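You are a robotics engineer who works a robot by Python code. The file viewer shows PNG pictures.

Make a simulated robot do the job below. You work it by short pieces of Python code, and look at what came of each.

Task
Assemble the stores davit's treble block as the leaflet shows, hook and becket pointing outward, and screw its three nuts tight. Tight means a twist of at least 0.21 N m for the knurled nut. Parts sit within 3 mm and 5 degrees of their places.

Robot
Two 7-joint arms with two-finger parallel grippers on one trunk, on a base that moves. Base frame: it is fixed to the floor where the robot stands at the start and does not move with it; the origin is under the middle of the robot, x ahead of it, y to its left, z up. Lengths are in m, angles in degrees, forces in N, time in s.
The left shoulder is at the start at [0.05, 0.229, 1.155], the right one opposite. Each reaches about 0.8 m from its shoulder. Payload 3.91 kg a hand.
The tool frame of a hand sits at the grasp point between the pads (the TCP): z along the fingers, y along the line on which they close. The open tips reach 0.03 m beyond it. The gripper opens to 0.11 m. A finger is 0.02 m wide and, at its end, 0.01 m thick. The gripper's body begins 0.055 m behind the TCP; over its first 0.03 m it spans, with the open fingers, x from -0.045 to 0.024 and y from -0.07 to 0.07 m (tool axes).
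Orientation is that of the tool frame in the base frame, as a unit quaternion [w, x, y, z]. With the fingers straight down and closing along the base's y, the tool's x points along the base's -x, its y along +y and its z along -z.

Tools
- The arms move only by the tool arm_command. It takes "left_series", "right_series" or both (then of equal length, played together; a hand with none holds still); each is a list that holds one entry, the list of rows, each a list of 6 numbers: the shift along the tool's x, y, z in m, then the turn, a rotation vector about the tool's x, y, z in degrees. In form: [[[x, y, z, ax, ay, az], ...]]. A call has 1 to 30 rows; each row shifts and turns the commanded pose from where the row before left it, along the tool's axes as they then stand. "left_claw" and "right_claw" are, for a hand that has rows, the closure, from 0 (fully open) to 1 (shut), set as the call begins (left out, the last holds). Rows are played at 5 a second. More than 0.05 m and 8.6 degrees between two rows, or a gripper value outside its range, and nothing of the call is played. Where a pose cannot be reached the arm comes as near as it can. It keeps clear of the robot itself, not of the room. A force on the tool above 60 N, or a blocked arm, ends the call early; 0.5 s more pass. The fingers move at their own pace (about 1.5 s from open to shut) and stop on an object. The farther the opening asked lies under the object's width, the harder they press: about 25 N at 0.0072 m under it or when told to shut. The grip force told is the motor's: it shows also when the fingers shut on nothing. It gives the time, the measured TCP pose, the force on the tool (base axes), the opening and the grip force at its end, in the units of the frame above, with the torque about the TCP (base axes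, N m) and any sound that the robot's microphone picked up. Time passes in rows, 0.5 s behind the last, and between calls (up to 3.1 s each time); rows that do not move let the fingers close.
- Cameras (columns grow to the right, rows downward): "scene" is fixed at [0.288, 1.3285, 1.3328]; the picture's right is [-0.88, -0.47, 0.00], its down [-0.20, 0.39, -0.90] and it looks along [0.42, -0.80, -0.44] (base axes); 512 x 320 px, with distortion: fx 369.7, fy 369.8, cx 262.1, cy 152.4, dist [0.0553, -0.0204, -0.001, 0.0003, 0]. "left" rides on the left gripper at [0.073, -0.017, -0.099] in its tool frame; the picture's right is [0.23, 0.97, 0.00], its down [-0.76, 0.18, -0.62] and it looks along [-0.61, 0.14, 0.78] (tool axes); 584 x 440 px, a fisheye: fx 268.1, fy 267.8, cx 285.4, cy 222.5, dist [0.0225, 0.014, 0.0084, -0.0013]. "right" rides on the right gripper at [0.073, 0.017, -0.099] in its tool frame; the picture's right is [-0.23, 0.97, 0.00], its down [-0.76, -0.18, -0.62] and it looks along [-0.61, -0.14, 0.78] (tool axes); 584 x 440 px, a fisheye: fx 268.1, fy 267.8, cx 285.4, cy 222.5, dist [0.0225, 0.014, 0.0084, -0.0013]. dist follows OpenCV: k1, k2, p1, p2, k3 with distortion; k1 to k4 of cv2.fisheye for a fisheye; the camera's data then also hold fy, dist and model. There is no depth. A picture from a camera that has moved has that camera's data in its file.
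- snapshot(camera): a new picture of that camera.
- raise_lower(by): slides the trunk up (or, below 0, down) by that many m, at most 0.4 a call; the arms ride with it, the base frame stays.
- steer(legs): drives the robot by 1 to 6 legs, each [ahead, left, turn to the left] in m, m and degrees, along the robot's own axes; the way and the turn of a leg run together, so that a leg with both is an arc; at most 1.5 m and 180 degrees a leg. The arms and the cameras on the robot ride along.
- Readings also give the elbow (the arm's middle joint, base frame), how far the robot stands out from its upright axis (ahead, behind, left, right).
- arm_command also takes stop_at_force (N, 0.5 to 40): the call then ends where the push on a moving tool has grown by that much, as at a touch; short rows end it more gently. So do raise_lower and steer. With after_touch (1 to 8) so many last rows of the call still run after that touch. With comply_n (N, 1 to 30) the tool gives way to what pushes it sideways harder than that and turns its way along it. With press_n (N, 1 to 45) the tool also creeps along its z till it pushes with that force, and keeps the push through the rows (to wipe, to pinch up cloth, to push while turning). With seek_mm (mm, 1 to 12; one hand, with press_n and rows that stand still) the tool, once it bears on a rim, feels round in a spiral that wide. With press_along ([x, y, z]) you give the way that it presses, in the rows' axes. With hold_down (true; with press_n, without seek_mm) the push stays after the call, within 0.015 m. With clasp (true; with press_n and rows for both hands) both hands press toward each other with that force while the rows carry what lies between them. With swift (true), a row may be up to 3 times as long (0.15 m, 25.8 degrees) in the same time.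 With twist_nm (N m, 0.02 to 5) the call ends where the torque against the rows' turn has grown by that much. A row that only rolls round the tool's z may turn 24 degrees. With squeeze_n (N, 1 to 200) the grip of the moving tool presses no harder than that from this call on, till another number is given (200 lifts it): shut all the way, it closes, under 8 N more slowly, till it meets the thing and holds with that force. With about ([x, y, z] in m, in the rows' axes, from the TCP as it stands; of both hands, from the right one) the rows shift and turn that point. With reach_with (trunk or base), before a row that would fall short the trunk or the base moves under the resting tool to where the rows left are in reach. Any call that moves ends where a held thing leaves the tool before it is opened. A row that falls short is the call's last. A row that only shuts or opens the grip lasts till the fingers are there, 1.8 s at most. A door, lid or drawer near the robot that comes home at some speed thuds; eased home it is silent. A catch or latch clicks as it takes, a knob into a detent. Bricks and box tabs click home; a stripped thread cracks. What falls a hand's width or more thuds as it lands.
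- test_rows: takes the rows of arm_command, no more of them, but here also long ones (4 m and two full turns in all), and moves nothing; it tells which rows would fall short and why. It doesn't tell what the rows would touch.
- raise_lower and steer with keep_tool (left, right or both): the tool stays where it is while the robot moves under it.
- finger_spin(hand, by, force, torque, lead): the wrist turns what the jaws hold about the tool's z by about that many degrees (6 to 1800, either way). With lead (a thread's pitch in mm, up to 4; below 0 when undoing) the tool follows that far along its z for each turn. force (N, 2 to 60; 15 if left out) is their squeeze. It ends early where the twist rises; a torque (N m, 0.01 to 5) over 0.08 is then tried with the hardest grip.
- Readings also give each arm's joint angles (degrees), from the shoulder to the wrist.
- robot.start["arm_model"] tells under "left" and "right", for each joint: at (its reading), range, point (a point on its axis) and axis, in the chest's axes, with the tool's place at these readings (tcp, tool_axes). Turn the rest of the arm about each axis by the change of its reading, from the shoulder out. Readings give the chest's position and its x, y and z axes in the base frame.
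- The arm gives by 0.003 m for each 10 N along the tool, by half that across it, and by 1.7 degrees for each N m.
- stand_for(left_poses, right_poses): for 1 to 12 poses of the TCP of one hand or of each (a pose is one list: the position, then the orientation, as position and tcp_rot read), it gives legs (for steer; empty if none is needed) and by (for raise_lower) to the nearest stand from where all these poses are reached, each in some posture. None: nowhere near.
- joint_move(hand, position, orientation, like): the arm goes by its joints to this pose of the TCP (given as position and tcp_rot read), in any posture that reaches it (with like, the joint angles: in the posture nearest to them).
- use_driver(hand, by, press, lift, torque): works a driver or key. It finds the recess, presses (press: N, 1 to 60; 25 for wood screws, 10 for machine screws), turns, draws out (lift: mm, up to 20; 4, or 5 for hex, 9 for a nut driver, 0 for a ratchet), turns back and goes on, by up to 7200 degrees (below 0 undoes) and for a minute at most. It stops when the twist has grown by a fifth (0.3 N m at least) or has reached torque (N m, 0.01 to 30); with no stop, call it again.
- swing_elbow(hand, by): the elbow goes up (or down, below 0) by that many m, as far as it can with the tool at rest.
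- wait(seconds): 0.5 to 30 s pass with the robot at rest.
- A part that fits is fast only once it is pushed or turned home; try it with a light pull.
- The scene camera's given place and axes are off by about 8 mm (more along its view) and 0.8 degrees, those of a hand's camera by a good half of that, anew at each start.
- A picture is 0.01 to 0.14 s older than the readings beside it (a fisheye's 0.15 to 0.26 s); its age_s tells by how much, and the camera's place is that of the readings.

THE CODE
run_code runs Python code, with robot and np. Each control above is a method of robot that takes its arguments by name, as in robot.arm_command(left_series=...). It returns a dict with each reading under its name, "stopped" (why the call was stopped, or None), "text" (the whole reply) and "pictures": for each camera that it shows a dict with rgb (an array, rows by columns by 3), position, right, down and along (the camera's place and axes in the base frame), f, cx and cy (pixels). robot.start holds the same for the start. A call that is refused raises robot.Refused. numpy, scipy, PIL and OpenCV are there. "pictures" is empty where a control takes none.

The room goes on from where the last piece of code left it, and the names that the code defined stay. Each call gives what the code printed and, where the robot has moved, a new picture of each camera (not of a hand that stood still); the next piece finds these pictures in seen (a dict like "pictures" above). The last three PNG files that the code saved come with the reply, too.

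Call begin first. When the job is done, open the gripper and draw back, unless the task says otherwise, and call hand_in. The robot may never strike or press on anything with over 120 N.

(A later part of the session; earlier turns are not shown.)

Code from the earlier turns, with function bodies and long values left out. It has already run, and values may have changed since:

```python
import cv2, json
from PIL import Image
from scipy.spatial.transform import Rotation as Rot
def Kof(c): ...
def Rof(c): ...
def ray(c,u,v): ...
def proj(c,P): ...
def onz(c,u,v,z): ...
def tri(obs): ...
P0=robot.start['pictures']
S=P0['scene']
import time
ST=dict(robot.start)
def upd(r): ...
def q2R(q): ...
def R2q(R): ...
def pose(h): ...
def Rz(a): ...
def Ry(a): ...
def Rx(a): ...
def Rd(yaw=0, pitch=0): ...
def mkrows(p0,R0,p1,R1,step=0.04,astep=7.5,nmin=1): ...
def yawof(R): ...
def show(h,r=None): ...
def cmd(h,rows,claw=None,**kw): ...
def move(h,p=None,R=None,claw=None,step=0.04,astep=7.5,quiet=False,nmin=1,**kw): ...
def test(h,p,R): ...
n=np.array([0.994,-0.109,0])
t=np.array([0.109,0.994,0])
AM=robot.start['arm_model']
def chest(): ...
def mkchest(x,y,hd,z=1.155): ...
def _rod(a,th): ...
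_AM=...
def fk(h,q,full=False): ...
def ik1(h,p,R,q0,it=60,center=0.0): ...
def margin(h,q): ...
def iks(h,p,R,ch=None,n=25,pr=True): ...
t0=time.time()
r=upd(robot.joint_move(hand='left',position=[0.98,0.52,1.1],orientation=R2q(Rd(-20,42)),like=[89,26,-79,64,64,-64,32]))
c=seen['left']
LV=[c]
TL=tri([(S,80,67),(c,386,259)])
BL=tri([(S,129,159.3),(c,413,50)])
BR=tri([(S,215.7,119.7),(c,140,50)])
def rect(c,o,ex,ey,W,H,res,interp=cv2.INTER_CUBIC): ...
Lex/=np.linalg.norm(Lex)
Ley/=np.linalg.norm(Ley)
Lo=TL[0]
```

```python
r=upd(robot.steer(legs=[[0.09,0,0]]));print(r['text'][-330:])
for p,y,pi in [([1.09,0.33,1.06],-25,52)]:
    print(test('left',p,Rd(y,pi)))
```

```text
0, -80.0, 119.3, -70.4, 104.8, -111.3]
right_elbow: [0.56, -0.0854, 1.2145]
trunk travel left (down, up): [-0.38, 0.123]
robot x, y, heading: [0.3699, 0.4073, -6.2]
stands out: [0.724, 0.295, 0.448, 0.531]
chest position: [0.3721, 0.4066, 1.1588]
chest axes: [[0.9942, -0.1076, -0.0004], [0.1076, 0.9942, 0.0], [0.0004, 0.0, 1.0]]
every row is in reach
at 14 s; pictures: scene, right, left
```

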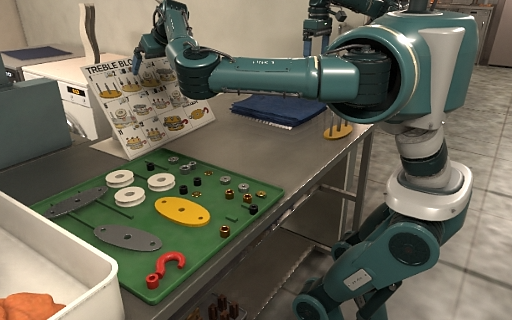

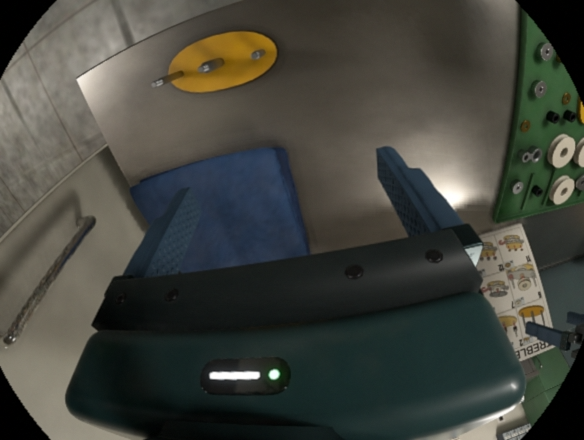

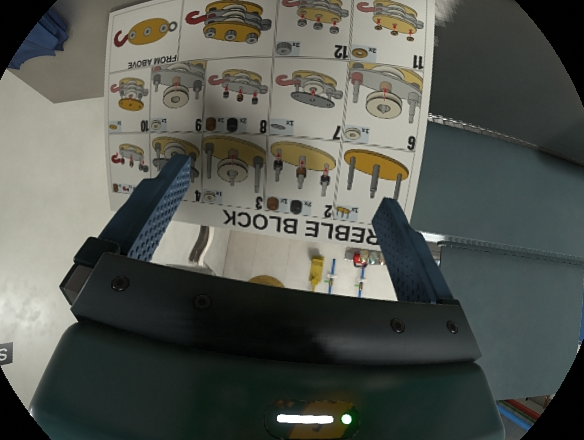

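```python
c=seen['left'];LV.append(c)
Image.fromarray(rect(c,Lo-0.01*Lex-0.01*Ley,Lex,Ley,0.44,0.33,0.0003)).save('a.png')
move('left',[1.12,0.31,1.06],Rd(-22,45))
c=seen_c=robot.snapshot(camera='left')['pictures']['left'];LV.append(c)
Image.fromarray(rect(c,Lo+0.2*Lex-0.01*Ley,Lex,Ley,0.26,0.22,0.0002)).save('b.png')
```

```text
left p [1.12   0.3109 1.0603] yaw -21.91 z [ 0.6548 -0.2657 -0.7076] F [-0.1, 0.0, -0.1] T [0.01, -0.01, -0.02] w 0.1099 gf 0.0 t 15.4
at 15 s; pictures: scene, left, a.png, b.png
```

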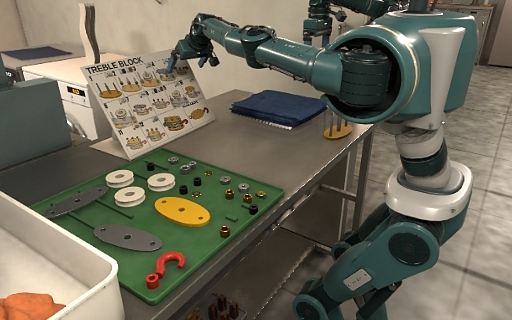

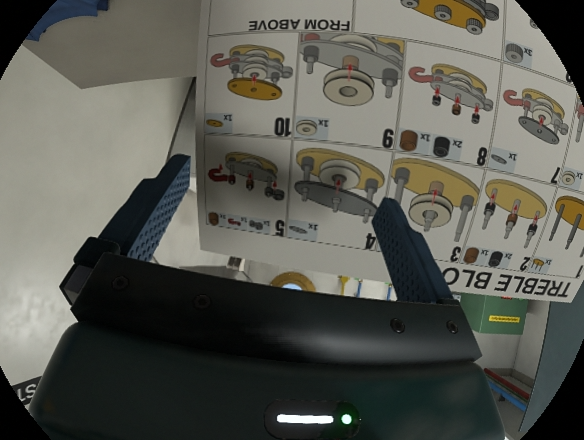

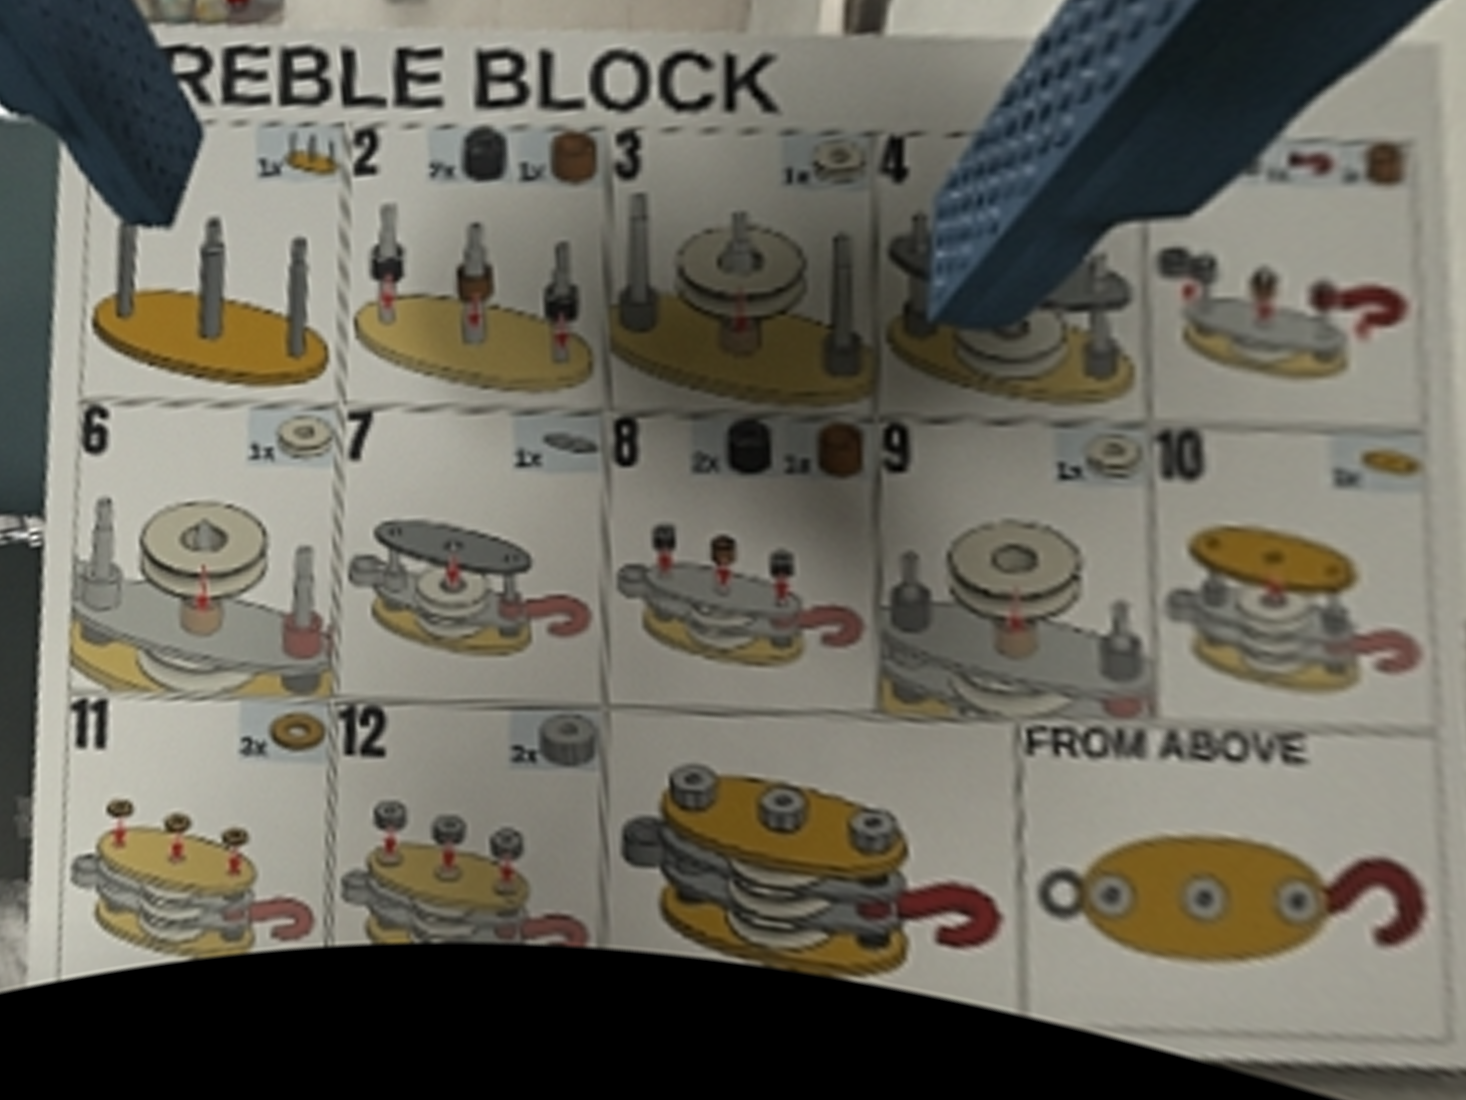

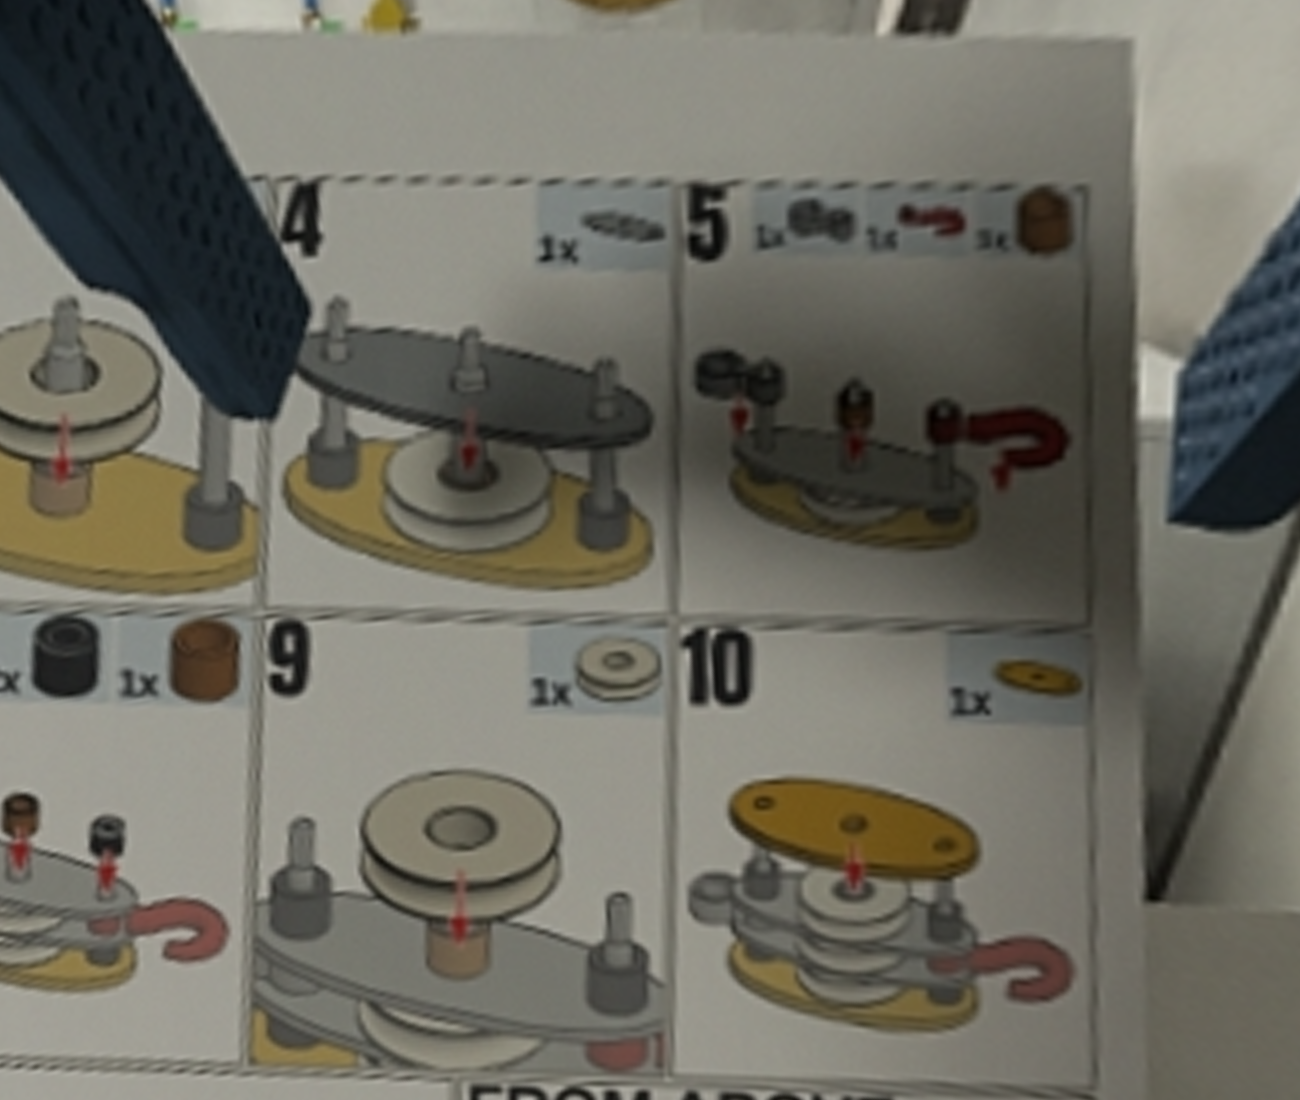

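```python
def snap(h):
    r=robot.snapshot(camera=h);c=dict(r['pictures'][h])
    if h!='scene': c['tp'],c['tR']=pose(h)
    return c
def still(h,n=2,**kw): return cmd(h,[[0]*6]*n,**kw)
def camrel(c): return c['tR'].T@(c['position']-c['tp']),np.degrees(Rot.from_matrix(c['tR'].T@Rof(c)).as_rotvec())
CAL={'left':[],'right':[]}
def Rt(a): return Rz(a)
poses=[([1.07,0.38,1.06],Rd(-15,45)),([1.02,0.42,1.02],Rd(-15,50)@Rt(35)),([1.02,0.42,1.04],Rd(-15,45)@Rt(-40)),([1.02,0.55,1.03],Rd(-45,45)),([1.05,0.42,1.10],Rd(-10,30)),([1.0,0.45,0.98],Rd(-15,65))]
for p,R in poses:
    tx=test('left',p,R)
    if 'every row' not in tx: print('skip',tx);continue
    move('left',p,R);still('left');c=snap('left');CAL['left'].append(c);print(camrel(c))
def sheet(ims,name,cols=3):
    h=max(i.shape[0] for i in ims);w=max(i.shape[1] for i in ims);rows=(len(ims)+cols-1)//cols
    o=np.zeros((rows*h,min(cols,len(ims))*w,3),np.uint8)
    for k,i in enumerate(ims): o[(k//cols)*h:(k//cols)*h+i.shape[0],(k%cols)*w:(k%cols)*w+i.shape[1]]=i
    Image.fromarray(o).save(name)
sheet([c['rgb'] for c in CAL['left']],'a.png')
```

```text
left p [1.0715 0.3796 1.0591] yaw -15.11 z [ 0.6886 -0.1831 -0.7016] F [0.1, 0.4, 0.4] T [0.0, 0.02, 0.01] w 0.1099 gf 0.1 t 16.6 
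(array([ 0.0748, -0.0175, -0.0997]), array([-32.457 , -25.7042,  73.7369]))
left p [1.0162 0.4187 1.0195] yaw -39.02 z [ 0.7413 -0.1905 -0.6436] F [0.0, 0.2, 0.7] T [-0.02, 0.01, 0.0] w 0.1099 gf 0.0 t 18.7 
(array([ 0.0752, -0.016 , -0.0991]), array([-32.4451, -25.7557,  73.7756]))
left p [1.0207 0.4206 1.0408] yaw 15.44 z [ 0.6805 -0.1875 -0.7083] F [-0.5, -0.2, 0.0] T [0.0, 0.0, 0.02] w 0.1099 gf 0.1 t 21.7 
(array([ 0.0717, -0.017 , -0.0993]), array([-32.3183, -25.9238,  73.7184]))
left p [1.0201 0.5506 1.0292] yaw -45.18 z [ 0.4969 -0.5043 -0.7063] F [-0.5, 0.0, -0.9] T [0.01, 0.01, 0.0] w 0.1099 gf 0.0 t 24.3 
(array([ 0.073 , -0.0169, -0.0991]), array([-32.3499, -25.7342,  73.7619]))
left p [1.0508 0.42   1.1027] yaw -9.85 z [ 0.4909 -0.085  -0.867 ] F [-0.3, -0.3, 0.0] T [0.02, -0.03, 0.0] w 0.1099 gf 0.0 t 26.5 
(array([ 0.0743, -0.0179, -0.0986]), array([-32.6823, -25.8818,  73.7986]))
left p [0.9995 0.4496 0.9777] yaw -15.25 z [ 0.8752 -0.2382 -0.4211] F [-1.1, 0.6, 0.3] T [0.02, 0.0, 0.0] w 0.1099 gf 0.0 t 28.4 
(array([ 0.0719, -0.0174, -0.0989]), array([-32.7378, -25.7109,  73.7549]))
at 29 s; pictures: scene, left, a.png
```

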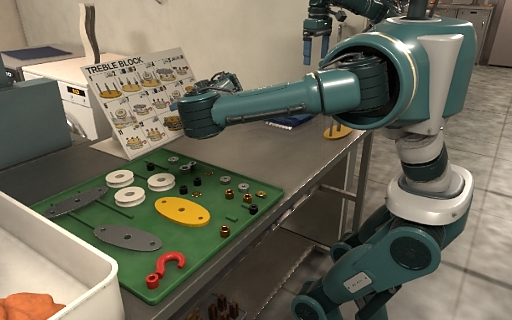

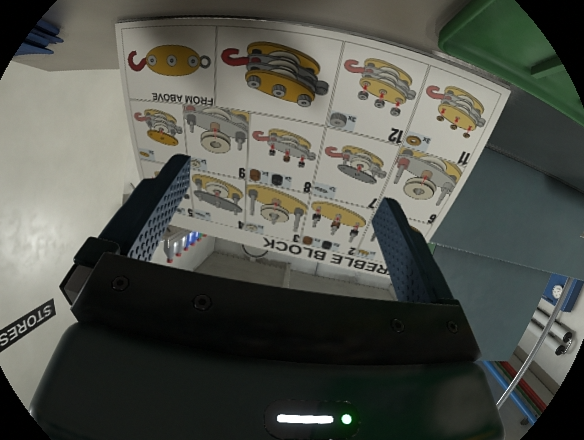

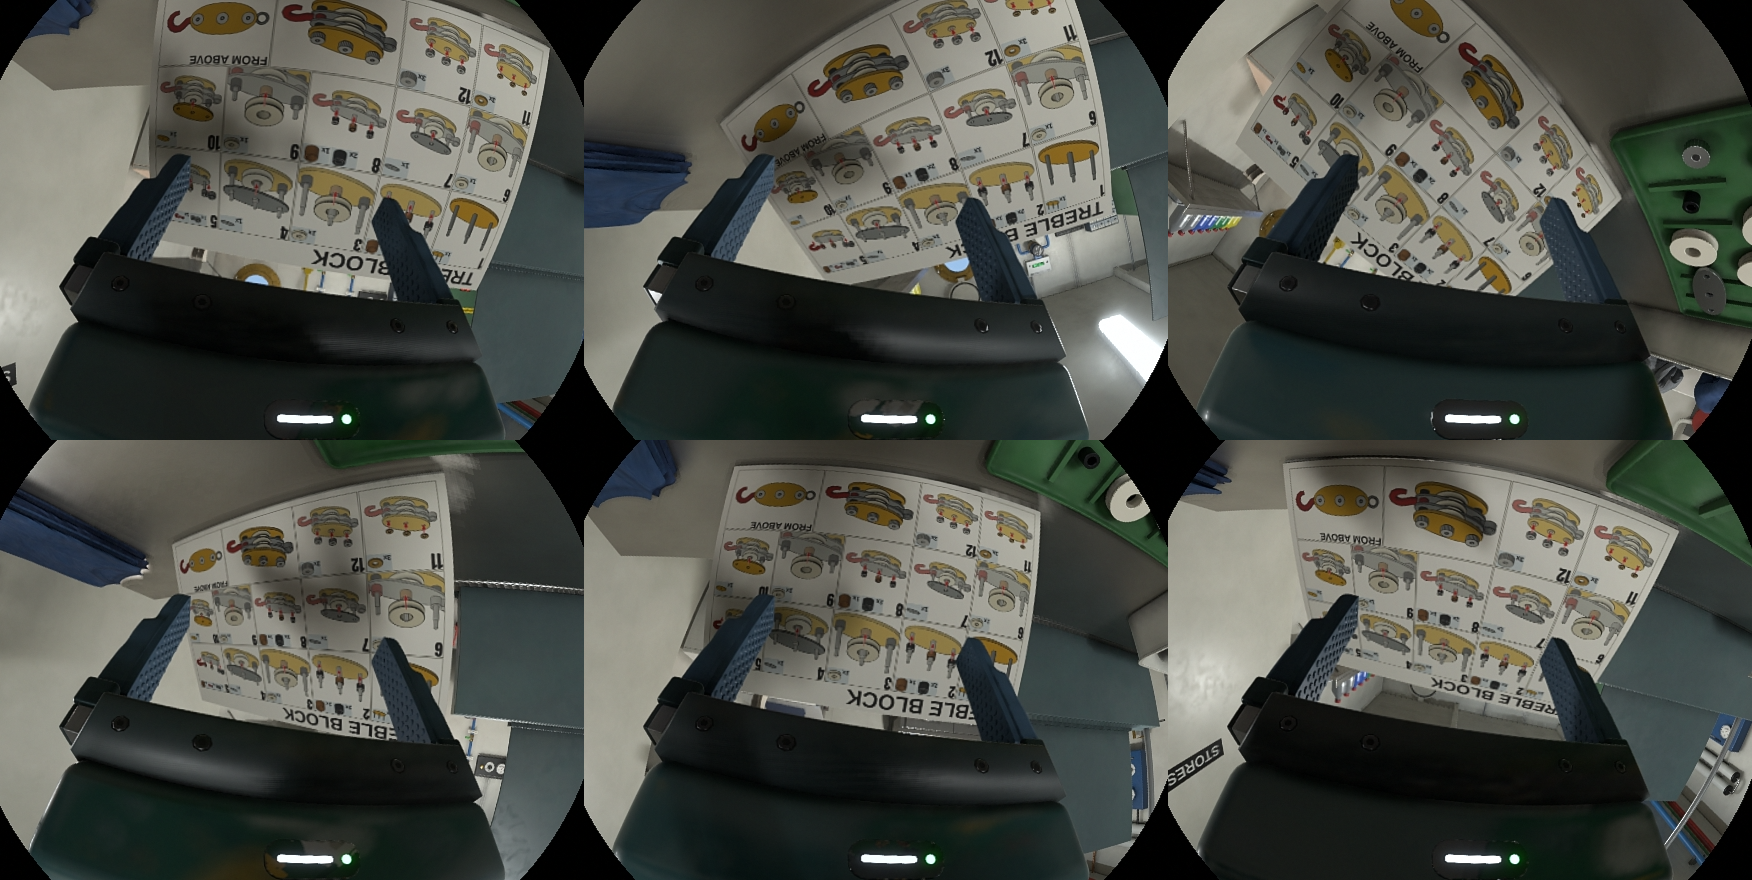

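```python
def gripmask(h):
    m=np.zeros((440,584),np.uint8)
    if h=='left': poly=[(0,330),(55,280),(75,232),(100,220),(135,175),(170,148),(196,150),(196,195),(160,262),(388,295),(368,222),(380,192),(402,194),(440,245),(458,295),(490,350),(584,400),(584,440),(0,440)]
    else: poly=[(0,400),(90,315),(105,272),(150,215),(185,183),(206,200),(186,270),(402,232),(372,180),(372,143),(396,142),(432,170),(470,220),(490,250),(530,340),(584,360),(584,440),(0,440)]
    cv2.fillPoly(m,[np.array(poly)],255)
    Y,X=np.mgrid[:440,:584]; m[np.hypot(X-285.4,Y-222.5)>295]=255
    return m
def planematch(cams,h,o,ex,ey,W,H,res=0.0006,ref=None,hw=14,sr=30):
    ims=[];ms=[]
    for c in cams:
        ims.append(cv2.cvtColor(rect(c,o,ex,ey,W,H,res),cv2.COLOR_RGB2GRAY).astype(np.float32))
        d=dict(c);d['rgb']=255-gripmask(c.get('h',h));ms.append(rect(d,o,ex,ey,W,H,res,cv2.INTER_NEAREST)>0)
    ims=[cv2.GaussianBlur(i,(0,0),1.0) for i in ims]
    r=ims[ref];mm=cv2.erode(ms[ref].astype(np.uint8),np.ones((2*hw+3,2*hw+3)))
    mm[:hw+sr+1]=0;mm[-hw-sr-1:]=0;mm[:,:hw+sr+1]=0;mm[:,-hw-sr-1:]=0
    fs=cv2.goodFeaturesToTrack(r,200,0.03,16,mask=mm,blockSize=9)[:,0].astype(int)
    obs=[]
    for j,(x,y) in enumerate(fs):
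        T=r[y-hw:y+hw+1,x-hw:x+hw+1]
        for k,im in enumerate(ims):
            cc=cv2.matchTemplate(im[y-hw-sr:y+hw+sr+1,x-hw-sr:x+hw+sr+1],T,cv2.TM_CCOEFF_NORMED)
            _,mx,_,(a,b)=cv2.minMaxLoc(cc)
            if mx<0.88 or a in(0,2*sr) or b in (0,2*sr): continue
            da=(cc[b,a-1]-cc[b,a+1])/(2*(cc[b,a-1]-2*mx+cc[b,a+1]));db=(cc[b-1,a]-cc[b+1,a])/(2*(cc[b-1,a]-2*mx+cc[b+1,a]))
            X=x+a-sr+da;Y=y+b-sr+db
            if not ms[k][int(Y)-hw:int(Y)+hw+1,int(X)-hw:int(X)+hw+1].all(): continue
            P=o+(X+.5)*res*ex+(Y+.5)*res*ey
            obs.append((k,j,*proj(cams[k],P)[0]))
    return np.array(obs),(fs+.5)*res
def withpose(c,p,R):
    d=dict(c);d['position']=p;d['right'],d['down'],d['along']=R.T;return d
Lex=-t.copy();Ley=-(0.157*n+np.array([0,0,0.264]));Ley/=np.linalg.norm(Ley);Lo=np.array([1.2944,0.5901,1.0694])+np.array([-0.02,0.02,0])
cams=CAL['left']+LV
obs,fs=planematch(cams,'left',Lo-0.03*Lex-0.03*Ley,Lex,Ley,0.48,0.37,ref=4)
print([(obs[:,0]==k).sum() for k in range(len(cams))])
sheet([rect(c,Lo-0.03*Lex-0.03*Ley,Lex,Ley,0.48,0.37,0.001) for c in cams],'a.png')
```

```text
[np.int64(164), np.int64(146), np.int64(141), np.int64(166), np.int64(200), np.int64(186), np.int64(179), np.int64(175), np.int64(95)]
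at 29 s; pictures: a.png
```

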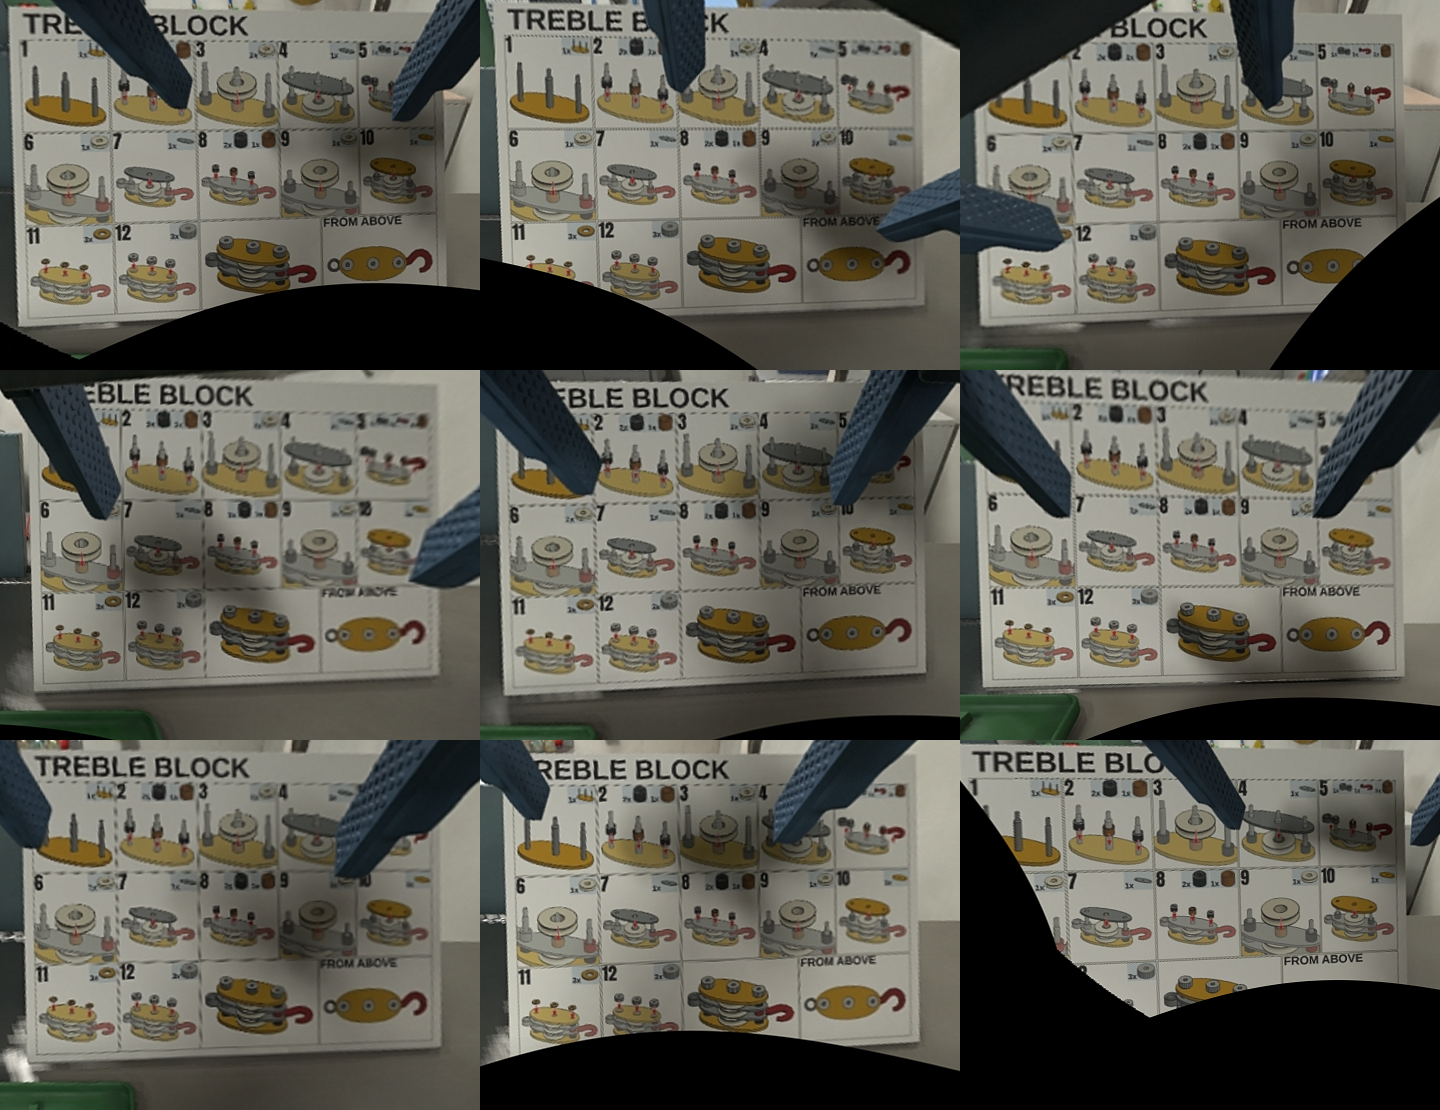

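```python
from scipy.sparse import lil_matrix
def projP(c,p,R,P):
    q=(P-p)@R;r=np.hypot(q[:,0],q[:,1]);th=np.arctan2(r,q[:,2]);k=c['dist']
    rd=th*(1+k[0]*th**2+k[1]*th**4+k[2]*th**6+k[3]*th**8);s=rd/np.maximum(r,1e-12)
    return np.stack([c['cx']+c['f']*q[:,0]*s,c['cy']+c['fy']*q[:,1]*s],1)
def rv(v): return Rot.from_rotvec(v).as_matrix()
def BA(cams,obs,fs,o,ex,ey,sp=0.0006,sa=0.0015,nfev=30):
    nc=len(cams);nf=len(fs);Rs=[Rof(c) for c in cams];nz=np.cross(ex,ey)
    idx=[np.where(obs[:,0]==k)[0] for k in range(nc)]
    def unpack(x): return x[:6],x[6:9],x[9:9+6*nc].reshape(nc,6),x[9+6*nc:].reshape(nf,2)
    def f(x):
        he,pl,dc,F=unpack(x)
        P=o+F[:,:1]*ex+F[:,1:]*ey+(pl[0]+pl[1]*F[:,:1]+pl[2]*F[:,1:])*nz
        out=np.zeros((len(obs),2))
        for k,c in enumerate(cams):
            p=c['position']+Rs[k]@he[:3]+dc[k,:3];R=rv(dc[k,3:])@Rs[k]@rv(he[3:])
            out[idx[k]]=(projP(c,p,R,P[obs[idx[k],1].astype(int)])-obs[idx[k],2:])/0.25
        return np.r_[out.ravel(),(dc/([sp]*3+[sa]*3)).ravel(),he/([0.004]*3+[0.008]*3)]
    x0=np.r_[np.zeros(9+6*nc),fs.ravel()]
    A=lil_matrix((2*len(obs)+6*nc+6,len(x0)));A[:,:9]=1
    for i,(k,j) in enumerate(obs[:,:2].astype(int)):
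        A[2*i:2*i+2,9+6*k:15+6*k]=1;A[2*i:2*i+2,9+6*nc+2*j:11+6*nc+2*j]=1
    for i in range(6*nc): A[2*len(obs)+i,9+i]=1
    from scipy.optimize._numdiff import approx_derivative,group_columns
    A=A.tocsr();g=group_columns(A);x=x0.copy()
    for it in range(12):
        r=f(x);J=approx_derivative(f,x,sparsity=(A,g),method='2-point',abs_step=1e-7).toarray()
        w=np.ones(len(r));m=2*len(obs)
        if it>2: w[:m]=1/np.sqrt(1+(r[:m]/1.5)**2)
        Jw=J*w[:,None];Hh=Jw.T@Jw+1e-3*np.eye(len(x));x=x-np.linalg.solve(Hh,Jw.T@(r*w))
    r=f(x);cov=np.linalg.inv(Hh)
    return unpack(x),r[:2*len(obs)]*0.25,np.sqrt(np.diag(cov))[:6]
(he,pl,dc,F),r,sd=BA(cams,obs,fs,Lo-0.03*Lex-0.03*Ley,Lex,Ley)
print('rms',r.std(),np.median(abs(r)));print('he mm',he[:3]*1e3,'deg',np.degrees(he[3:]),'sd',sd[:3]*1e3,np.degrees(sd[3:]));print(pl)
print(np.c_[dc[:,:3]*1e3,np.degrees(dc[:,3:])])
print('tcp-derived minus cam')
NOM={'left':np.array([0.0734,-0.017,-0.099]),'right':np.array([0.0734,0.017,-0.099])}
for c in CAL['left']: print((c['tp']+c['tR']@NOM['left']-c['position'])*1e3)
```

```text
rms 0.3795548379410981 0.04758018624416138
he mm [ 1.876  -1.477  -1.9955] deg [-0.1385 -0.5735 -0.3688] sd [0.6693 0.9677 1.1745] [0.0834 0.0968 0.0948]
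[-0.0188  0.0456  0.0125]
[[ 0.1675  0.2882 -0.4467  0.0186 -0.0886 -0.0528]
 [ 0.9023 -1.1593 -0.2149  0.0346 -0.0852 -0.0696]
 [ 0.5947 -0.1586  0.0771  0.0296  0.0324  0.074 ]
 [-0.201  -0.0242 -0.1074 -0.003  -0.0609  0.0513]
 [-0.4719  0.3833 -0.149   0.04    0.0544  0.0803]
 [-0.0169 -0.1446 -0.6712 -0.0092 -0.0457 -0.0013]
 [ 1.122  -0.0276 -0.0815 -0.3113  0.1134  0.0336]
 [-1.775   0.6964  1.999   0.0729 -0.0356 -0.0628]
 [-0.3217  0.1464 -0.4055  0.1045  0.1675 -0.0961]]
tcp-derived minus cam
[1.5992 0.1283 0.5181]
[ 0.1658 -1.9935  0.6442]
[-0.9265 -0.8988 -1.1358]
[-0.1881  0.0832 -0.349 ]
[0.7759 0.8265 0.8124]
[-0.6286  0.5529 -1.3334]
at 29 s; pictures: none, as the robot has not moved
```

```python
HE={'left':he.copy(),'right':np.zeros(6)}
CREL={}
for h in('left','right'):
    c=P0[h];R=q2R(robot.start[h+'_tcp_rot']);CREL[h]=R.T@Rof(c)
CREL['left']=Rot.from_matrix(np.array([c['tR'].T@Rof(c) for c in CAL['left']])).mean().as_matrix()
def fix(c,h):
    R=Rof(c);d=withpose(c,c['position']+R@HE[h][:3],R@rv(HE[h][3:]));d['raw']=c;d['h']=h;return d
def look(h,n=2):
    if n: still(h,n)
    c=snap(h);c['h']=h;c['q']=ST[h+'_joint angles'];c['w']=ST[h+'_grip_width'];c['chest']=chest();return fix(c,h)
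def top(c,x,y,z,W=0.1,H=None,res=None):
    "view from above: up = +x, right = -y; centre x,y"
    H=H or W;res=res or W/600
    return rect(c,np.array([x+H/2,y+W/2,z]),np.array([0,-1.,0]),np.array([-1.,0,0]),W,H,res)
TV=[]
move('left',[0.95,0.55,1.05],Rd(-10,20))
for p,R in [([0.92,0.62,0.96],Rd(-6,0)),([0.80,0.62,0.96],Rd(-6,0)),([0.72,0.66,0.96],Rd(-6,-8)),([0.76,0.85,1.0],Rd(-6,-8)),([0.90,0.80,1.0],Rd(-6,8))]:
    tx=test('left',p,R)
    if 'every row' not in tx: print('skip',tx);continue
    move('left',p,R);TV.append(look('left'))
sheet([c['rgb'] for c in TV],'a.png')
```

```text
left p [0.951  0.55   1.0488] yaw -9.69 z [ 0.3443 -0.0607 -0.9369] F [-0.8, -0.1, 0.0] T [-0.01, 0.0, 0.02] w 0.1099 gf 0.1 t 30.9 
left p [0.9168 0.6204 0.9588] yaw -6.31 z [-0.002   0.0001 -1.    ] F [0.1, -0.5, -0.7] T [0.02, 0.02, -0.02] w 0.1099 gf 0.0 t 32.0 
left p [0.8011 0.6193 0.9611] yaw -5.73 z [-0.0037  0.0062 -1.    ] F [-0.3, -0.3, -0.2] T [-0.02, -0.02, -0.03] w 0.1099 gf 0.0 t 33.6 
left p [0.7194 0.661  0.9588] yaw -6.07 z [-0.1374  0.0093 -0.9905] F [-0.9, -0.3, -1.1] T [-0.02, 0.02, 0.03] w 0.1099 gf 0.0 t 35.3 
left p [0.7593 0.8499 1.0052] yaw -6.09 z [-0.1411  0.0135 -0.9899] F [0.2, -0.1, -0.2] T [0.0, -0.02, 0.01] w 0.1099 gf 0.1 t 37.3 
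left p [0.901  0.7989 0.9972] yaw -5.99 z [ 0.137  -0.0171 -0.9904] F [0.3, 0.1, 0.7] T [0.01, -0.02, 0.03] w 0.1099 gf 0.1 t 39.1
at 40 s; pictures: scene, left, a.png
```

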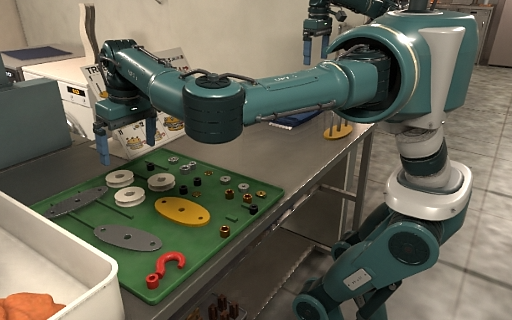

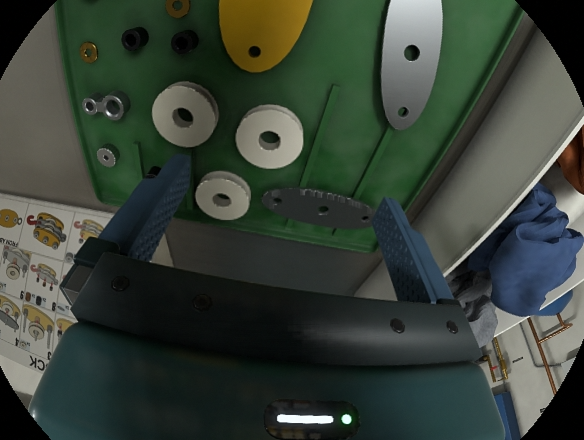

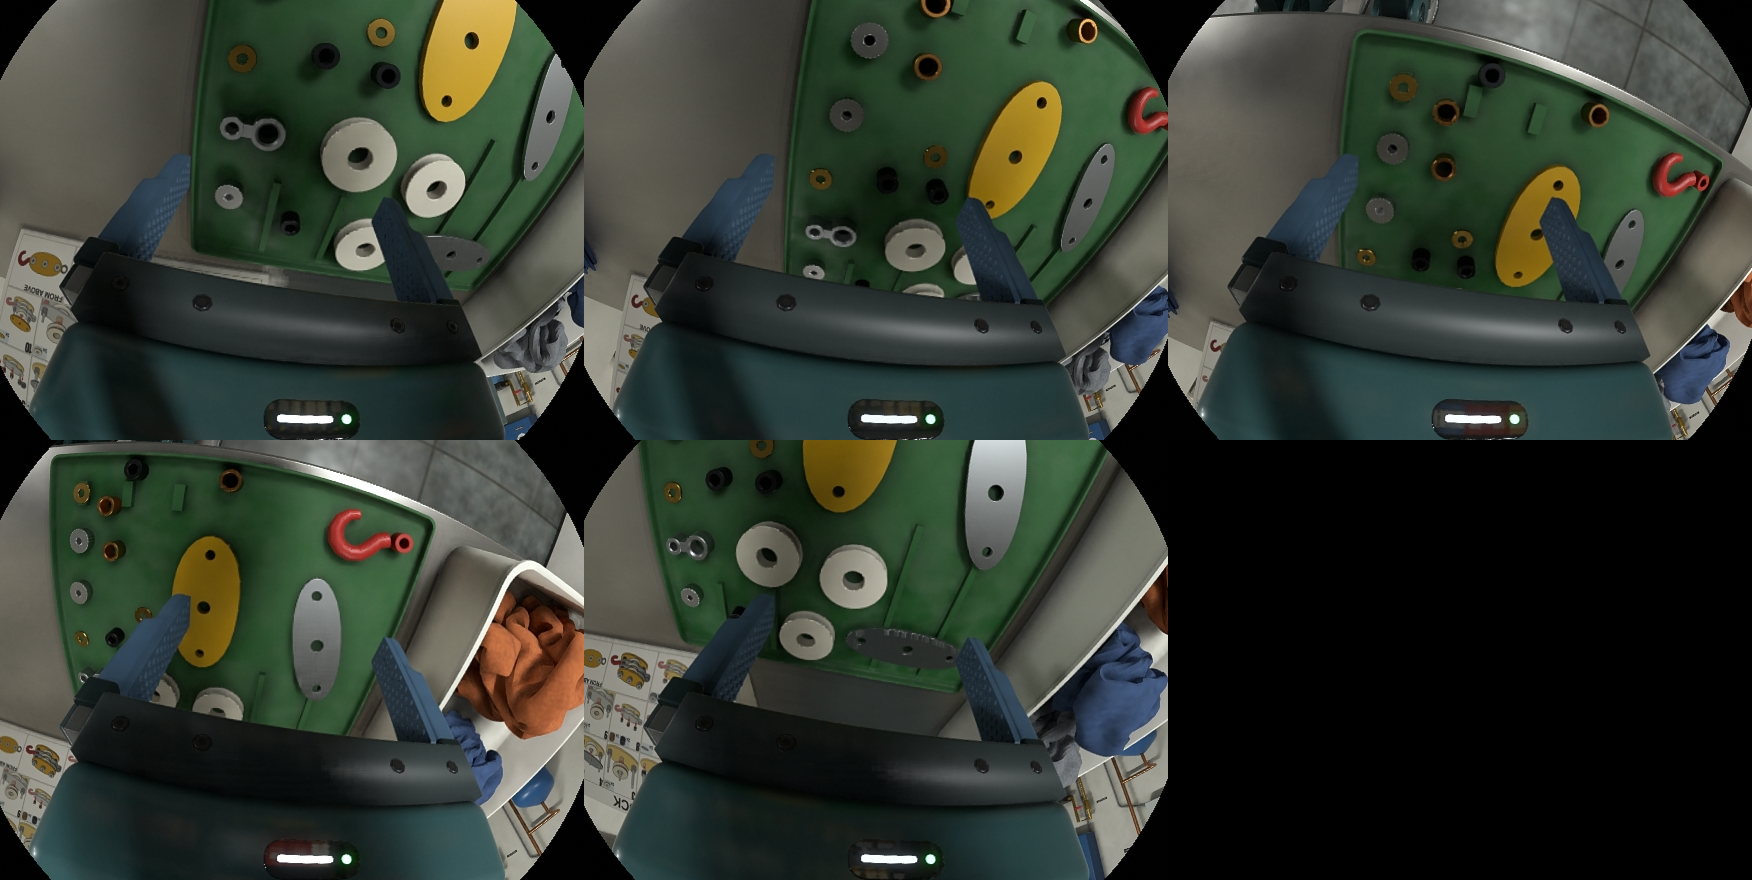

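```python
def T(*a): 
    p,e=tri([(TV[k],u-584*(k%3),v-440*(k//3)) for k,u,v in a]);return p,np.abs(e).max()
D=dict(
 nutA=[(1,869,40),(2,1392,149),(3,79,541)],nutB=[(1,846,116),(2,1380,210),(3,78,593)],nutC=[(0,229,197),(1,813,273),(4,690,597)],
 washA=[(2,1403,87),(3,81,493)],washB=[(0,242,58),(1,820,179),(2,1366,257),(4,672,492)],washC=[(0,381,32),(1,935,157),(2,1462,239)],
 bushA=[(1,936,5),(2,1446,112),(3,106,506)],bushB=[(1,927,67),(2,1443,168),(3,111,551)],bushC=[(1,1088,31),(2,1599,116),(3,231,481)],
 spA=[(2,1492,76),(3,134,469)],spB=[(0,325,57),(1,887,183),(2,1420,262),(4,716,480)],spC=[(0,388,77),(1,938,194),(2,1467,269),(4,767,483)],
 shA=[(0,360,159),(1,915,247),(4,766,557)],shB=[(0,437,189),(4,854,581)],shC=[(0,366,250),(4,806,639)],
 yelC=[(0,472,41),(1,1015,157),(2,1537,234),(3,204,608)],yel1=[(1,1042,103),(2,1558,185),(3,210,555)],yel2=[(0,446,101),(2,1518,275),(3,201,654),(4,838,492)],
 g1C=[(0,550,117),(1,1088,204),(3,317,646),(4,996,493)],g11=[(1,1104,160),(3,317,596)],g12=[(0,534,166),(1,1071,241),(3,316,689),(4,987,552)],
 g2C=[(0,451,254),(4,907,649)],hookeye=[(2,1703,183),(3,404,543)],beck1=[(0,231,128),(1,812,233),(4,673,545)],beck2=[(0,268,134),(1,843,237),(4,695,548)])
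PT={}
for k,a in D.items(): PT[k],e=T(*a);print(k,PT[k],e)
Image.fromarray(top(TV[0],1.0,0.66,0.812,0.36,0.26,0.00025)).save('a.png')
Image.fromarray(top(TV[2],0.75,0.66,0.812,0.36,0.26,0.00025)).save('b.png')
Image.fromarray(top(TV[4],1.0,0.80,0.812,0.36,0.36,0.0003)).save('c.png')
```

```text
nutA [0.7246 0.6088 0.8367] 1.2
nutB [0.7887 0.5977 0.8369] 0.5
nutC [0.9892 0.5717 0.838 ] 0.6
washA [0.6701 0.6142 0.8341] 0.6
washB [0.8584 0.577  0.8273] 0.7
washC [0.8199 0.6849 0.8269] 0.5
bushA [0.6878 0.6532 0.8407] 1.1
bushB [0.7378 0.6561 0.839 ] 0.6
bushC [0.6651 0.7892 0.8418] 1.1
spA [0.6517 0.6861 0.8389] 0.1
spB [0.8489 0.6418 0.8382] 1.3
spC [0.854  0.6947 0.838 ] 1.7
shA [0.9304 0.6887 0.8381] 2.3
shB [0.9493 0.7816 0.8404] 0.5
shC [1.0388 0.728  0.8421] 0.6
yelC [0.8022 0.766  0.8317] 0.9
yel1 [0.7419 0.7716 0.8331] 0.6
yel2 [0.8623 0.7595 0.8317] 1.3
g1C [0.8355 0.8998 0.8339] 0.7
g11 [0.7761 0.8897 0.8312] 0.0
g12 [0.8947 0.9092 0.837 ] 0.7
g2C [1.0407 0.8567 0.8365] 0.2
hookeye [0.7004 0.9688 0.8434] 0.2
beck1 [0.9157 0.5731 0.8428] 1.3
beck2 [0.9181 0.6054 0.8436] 0.5
at 40 s; pictures: a.png, b.png, c.png
```

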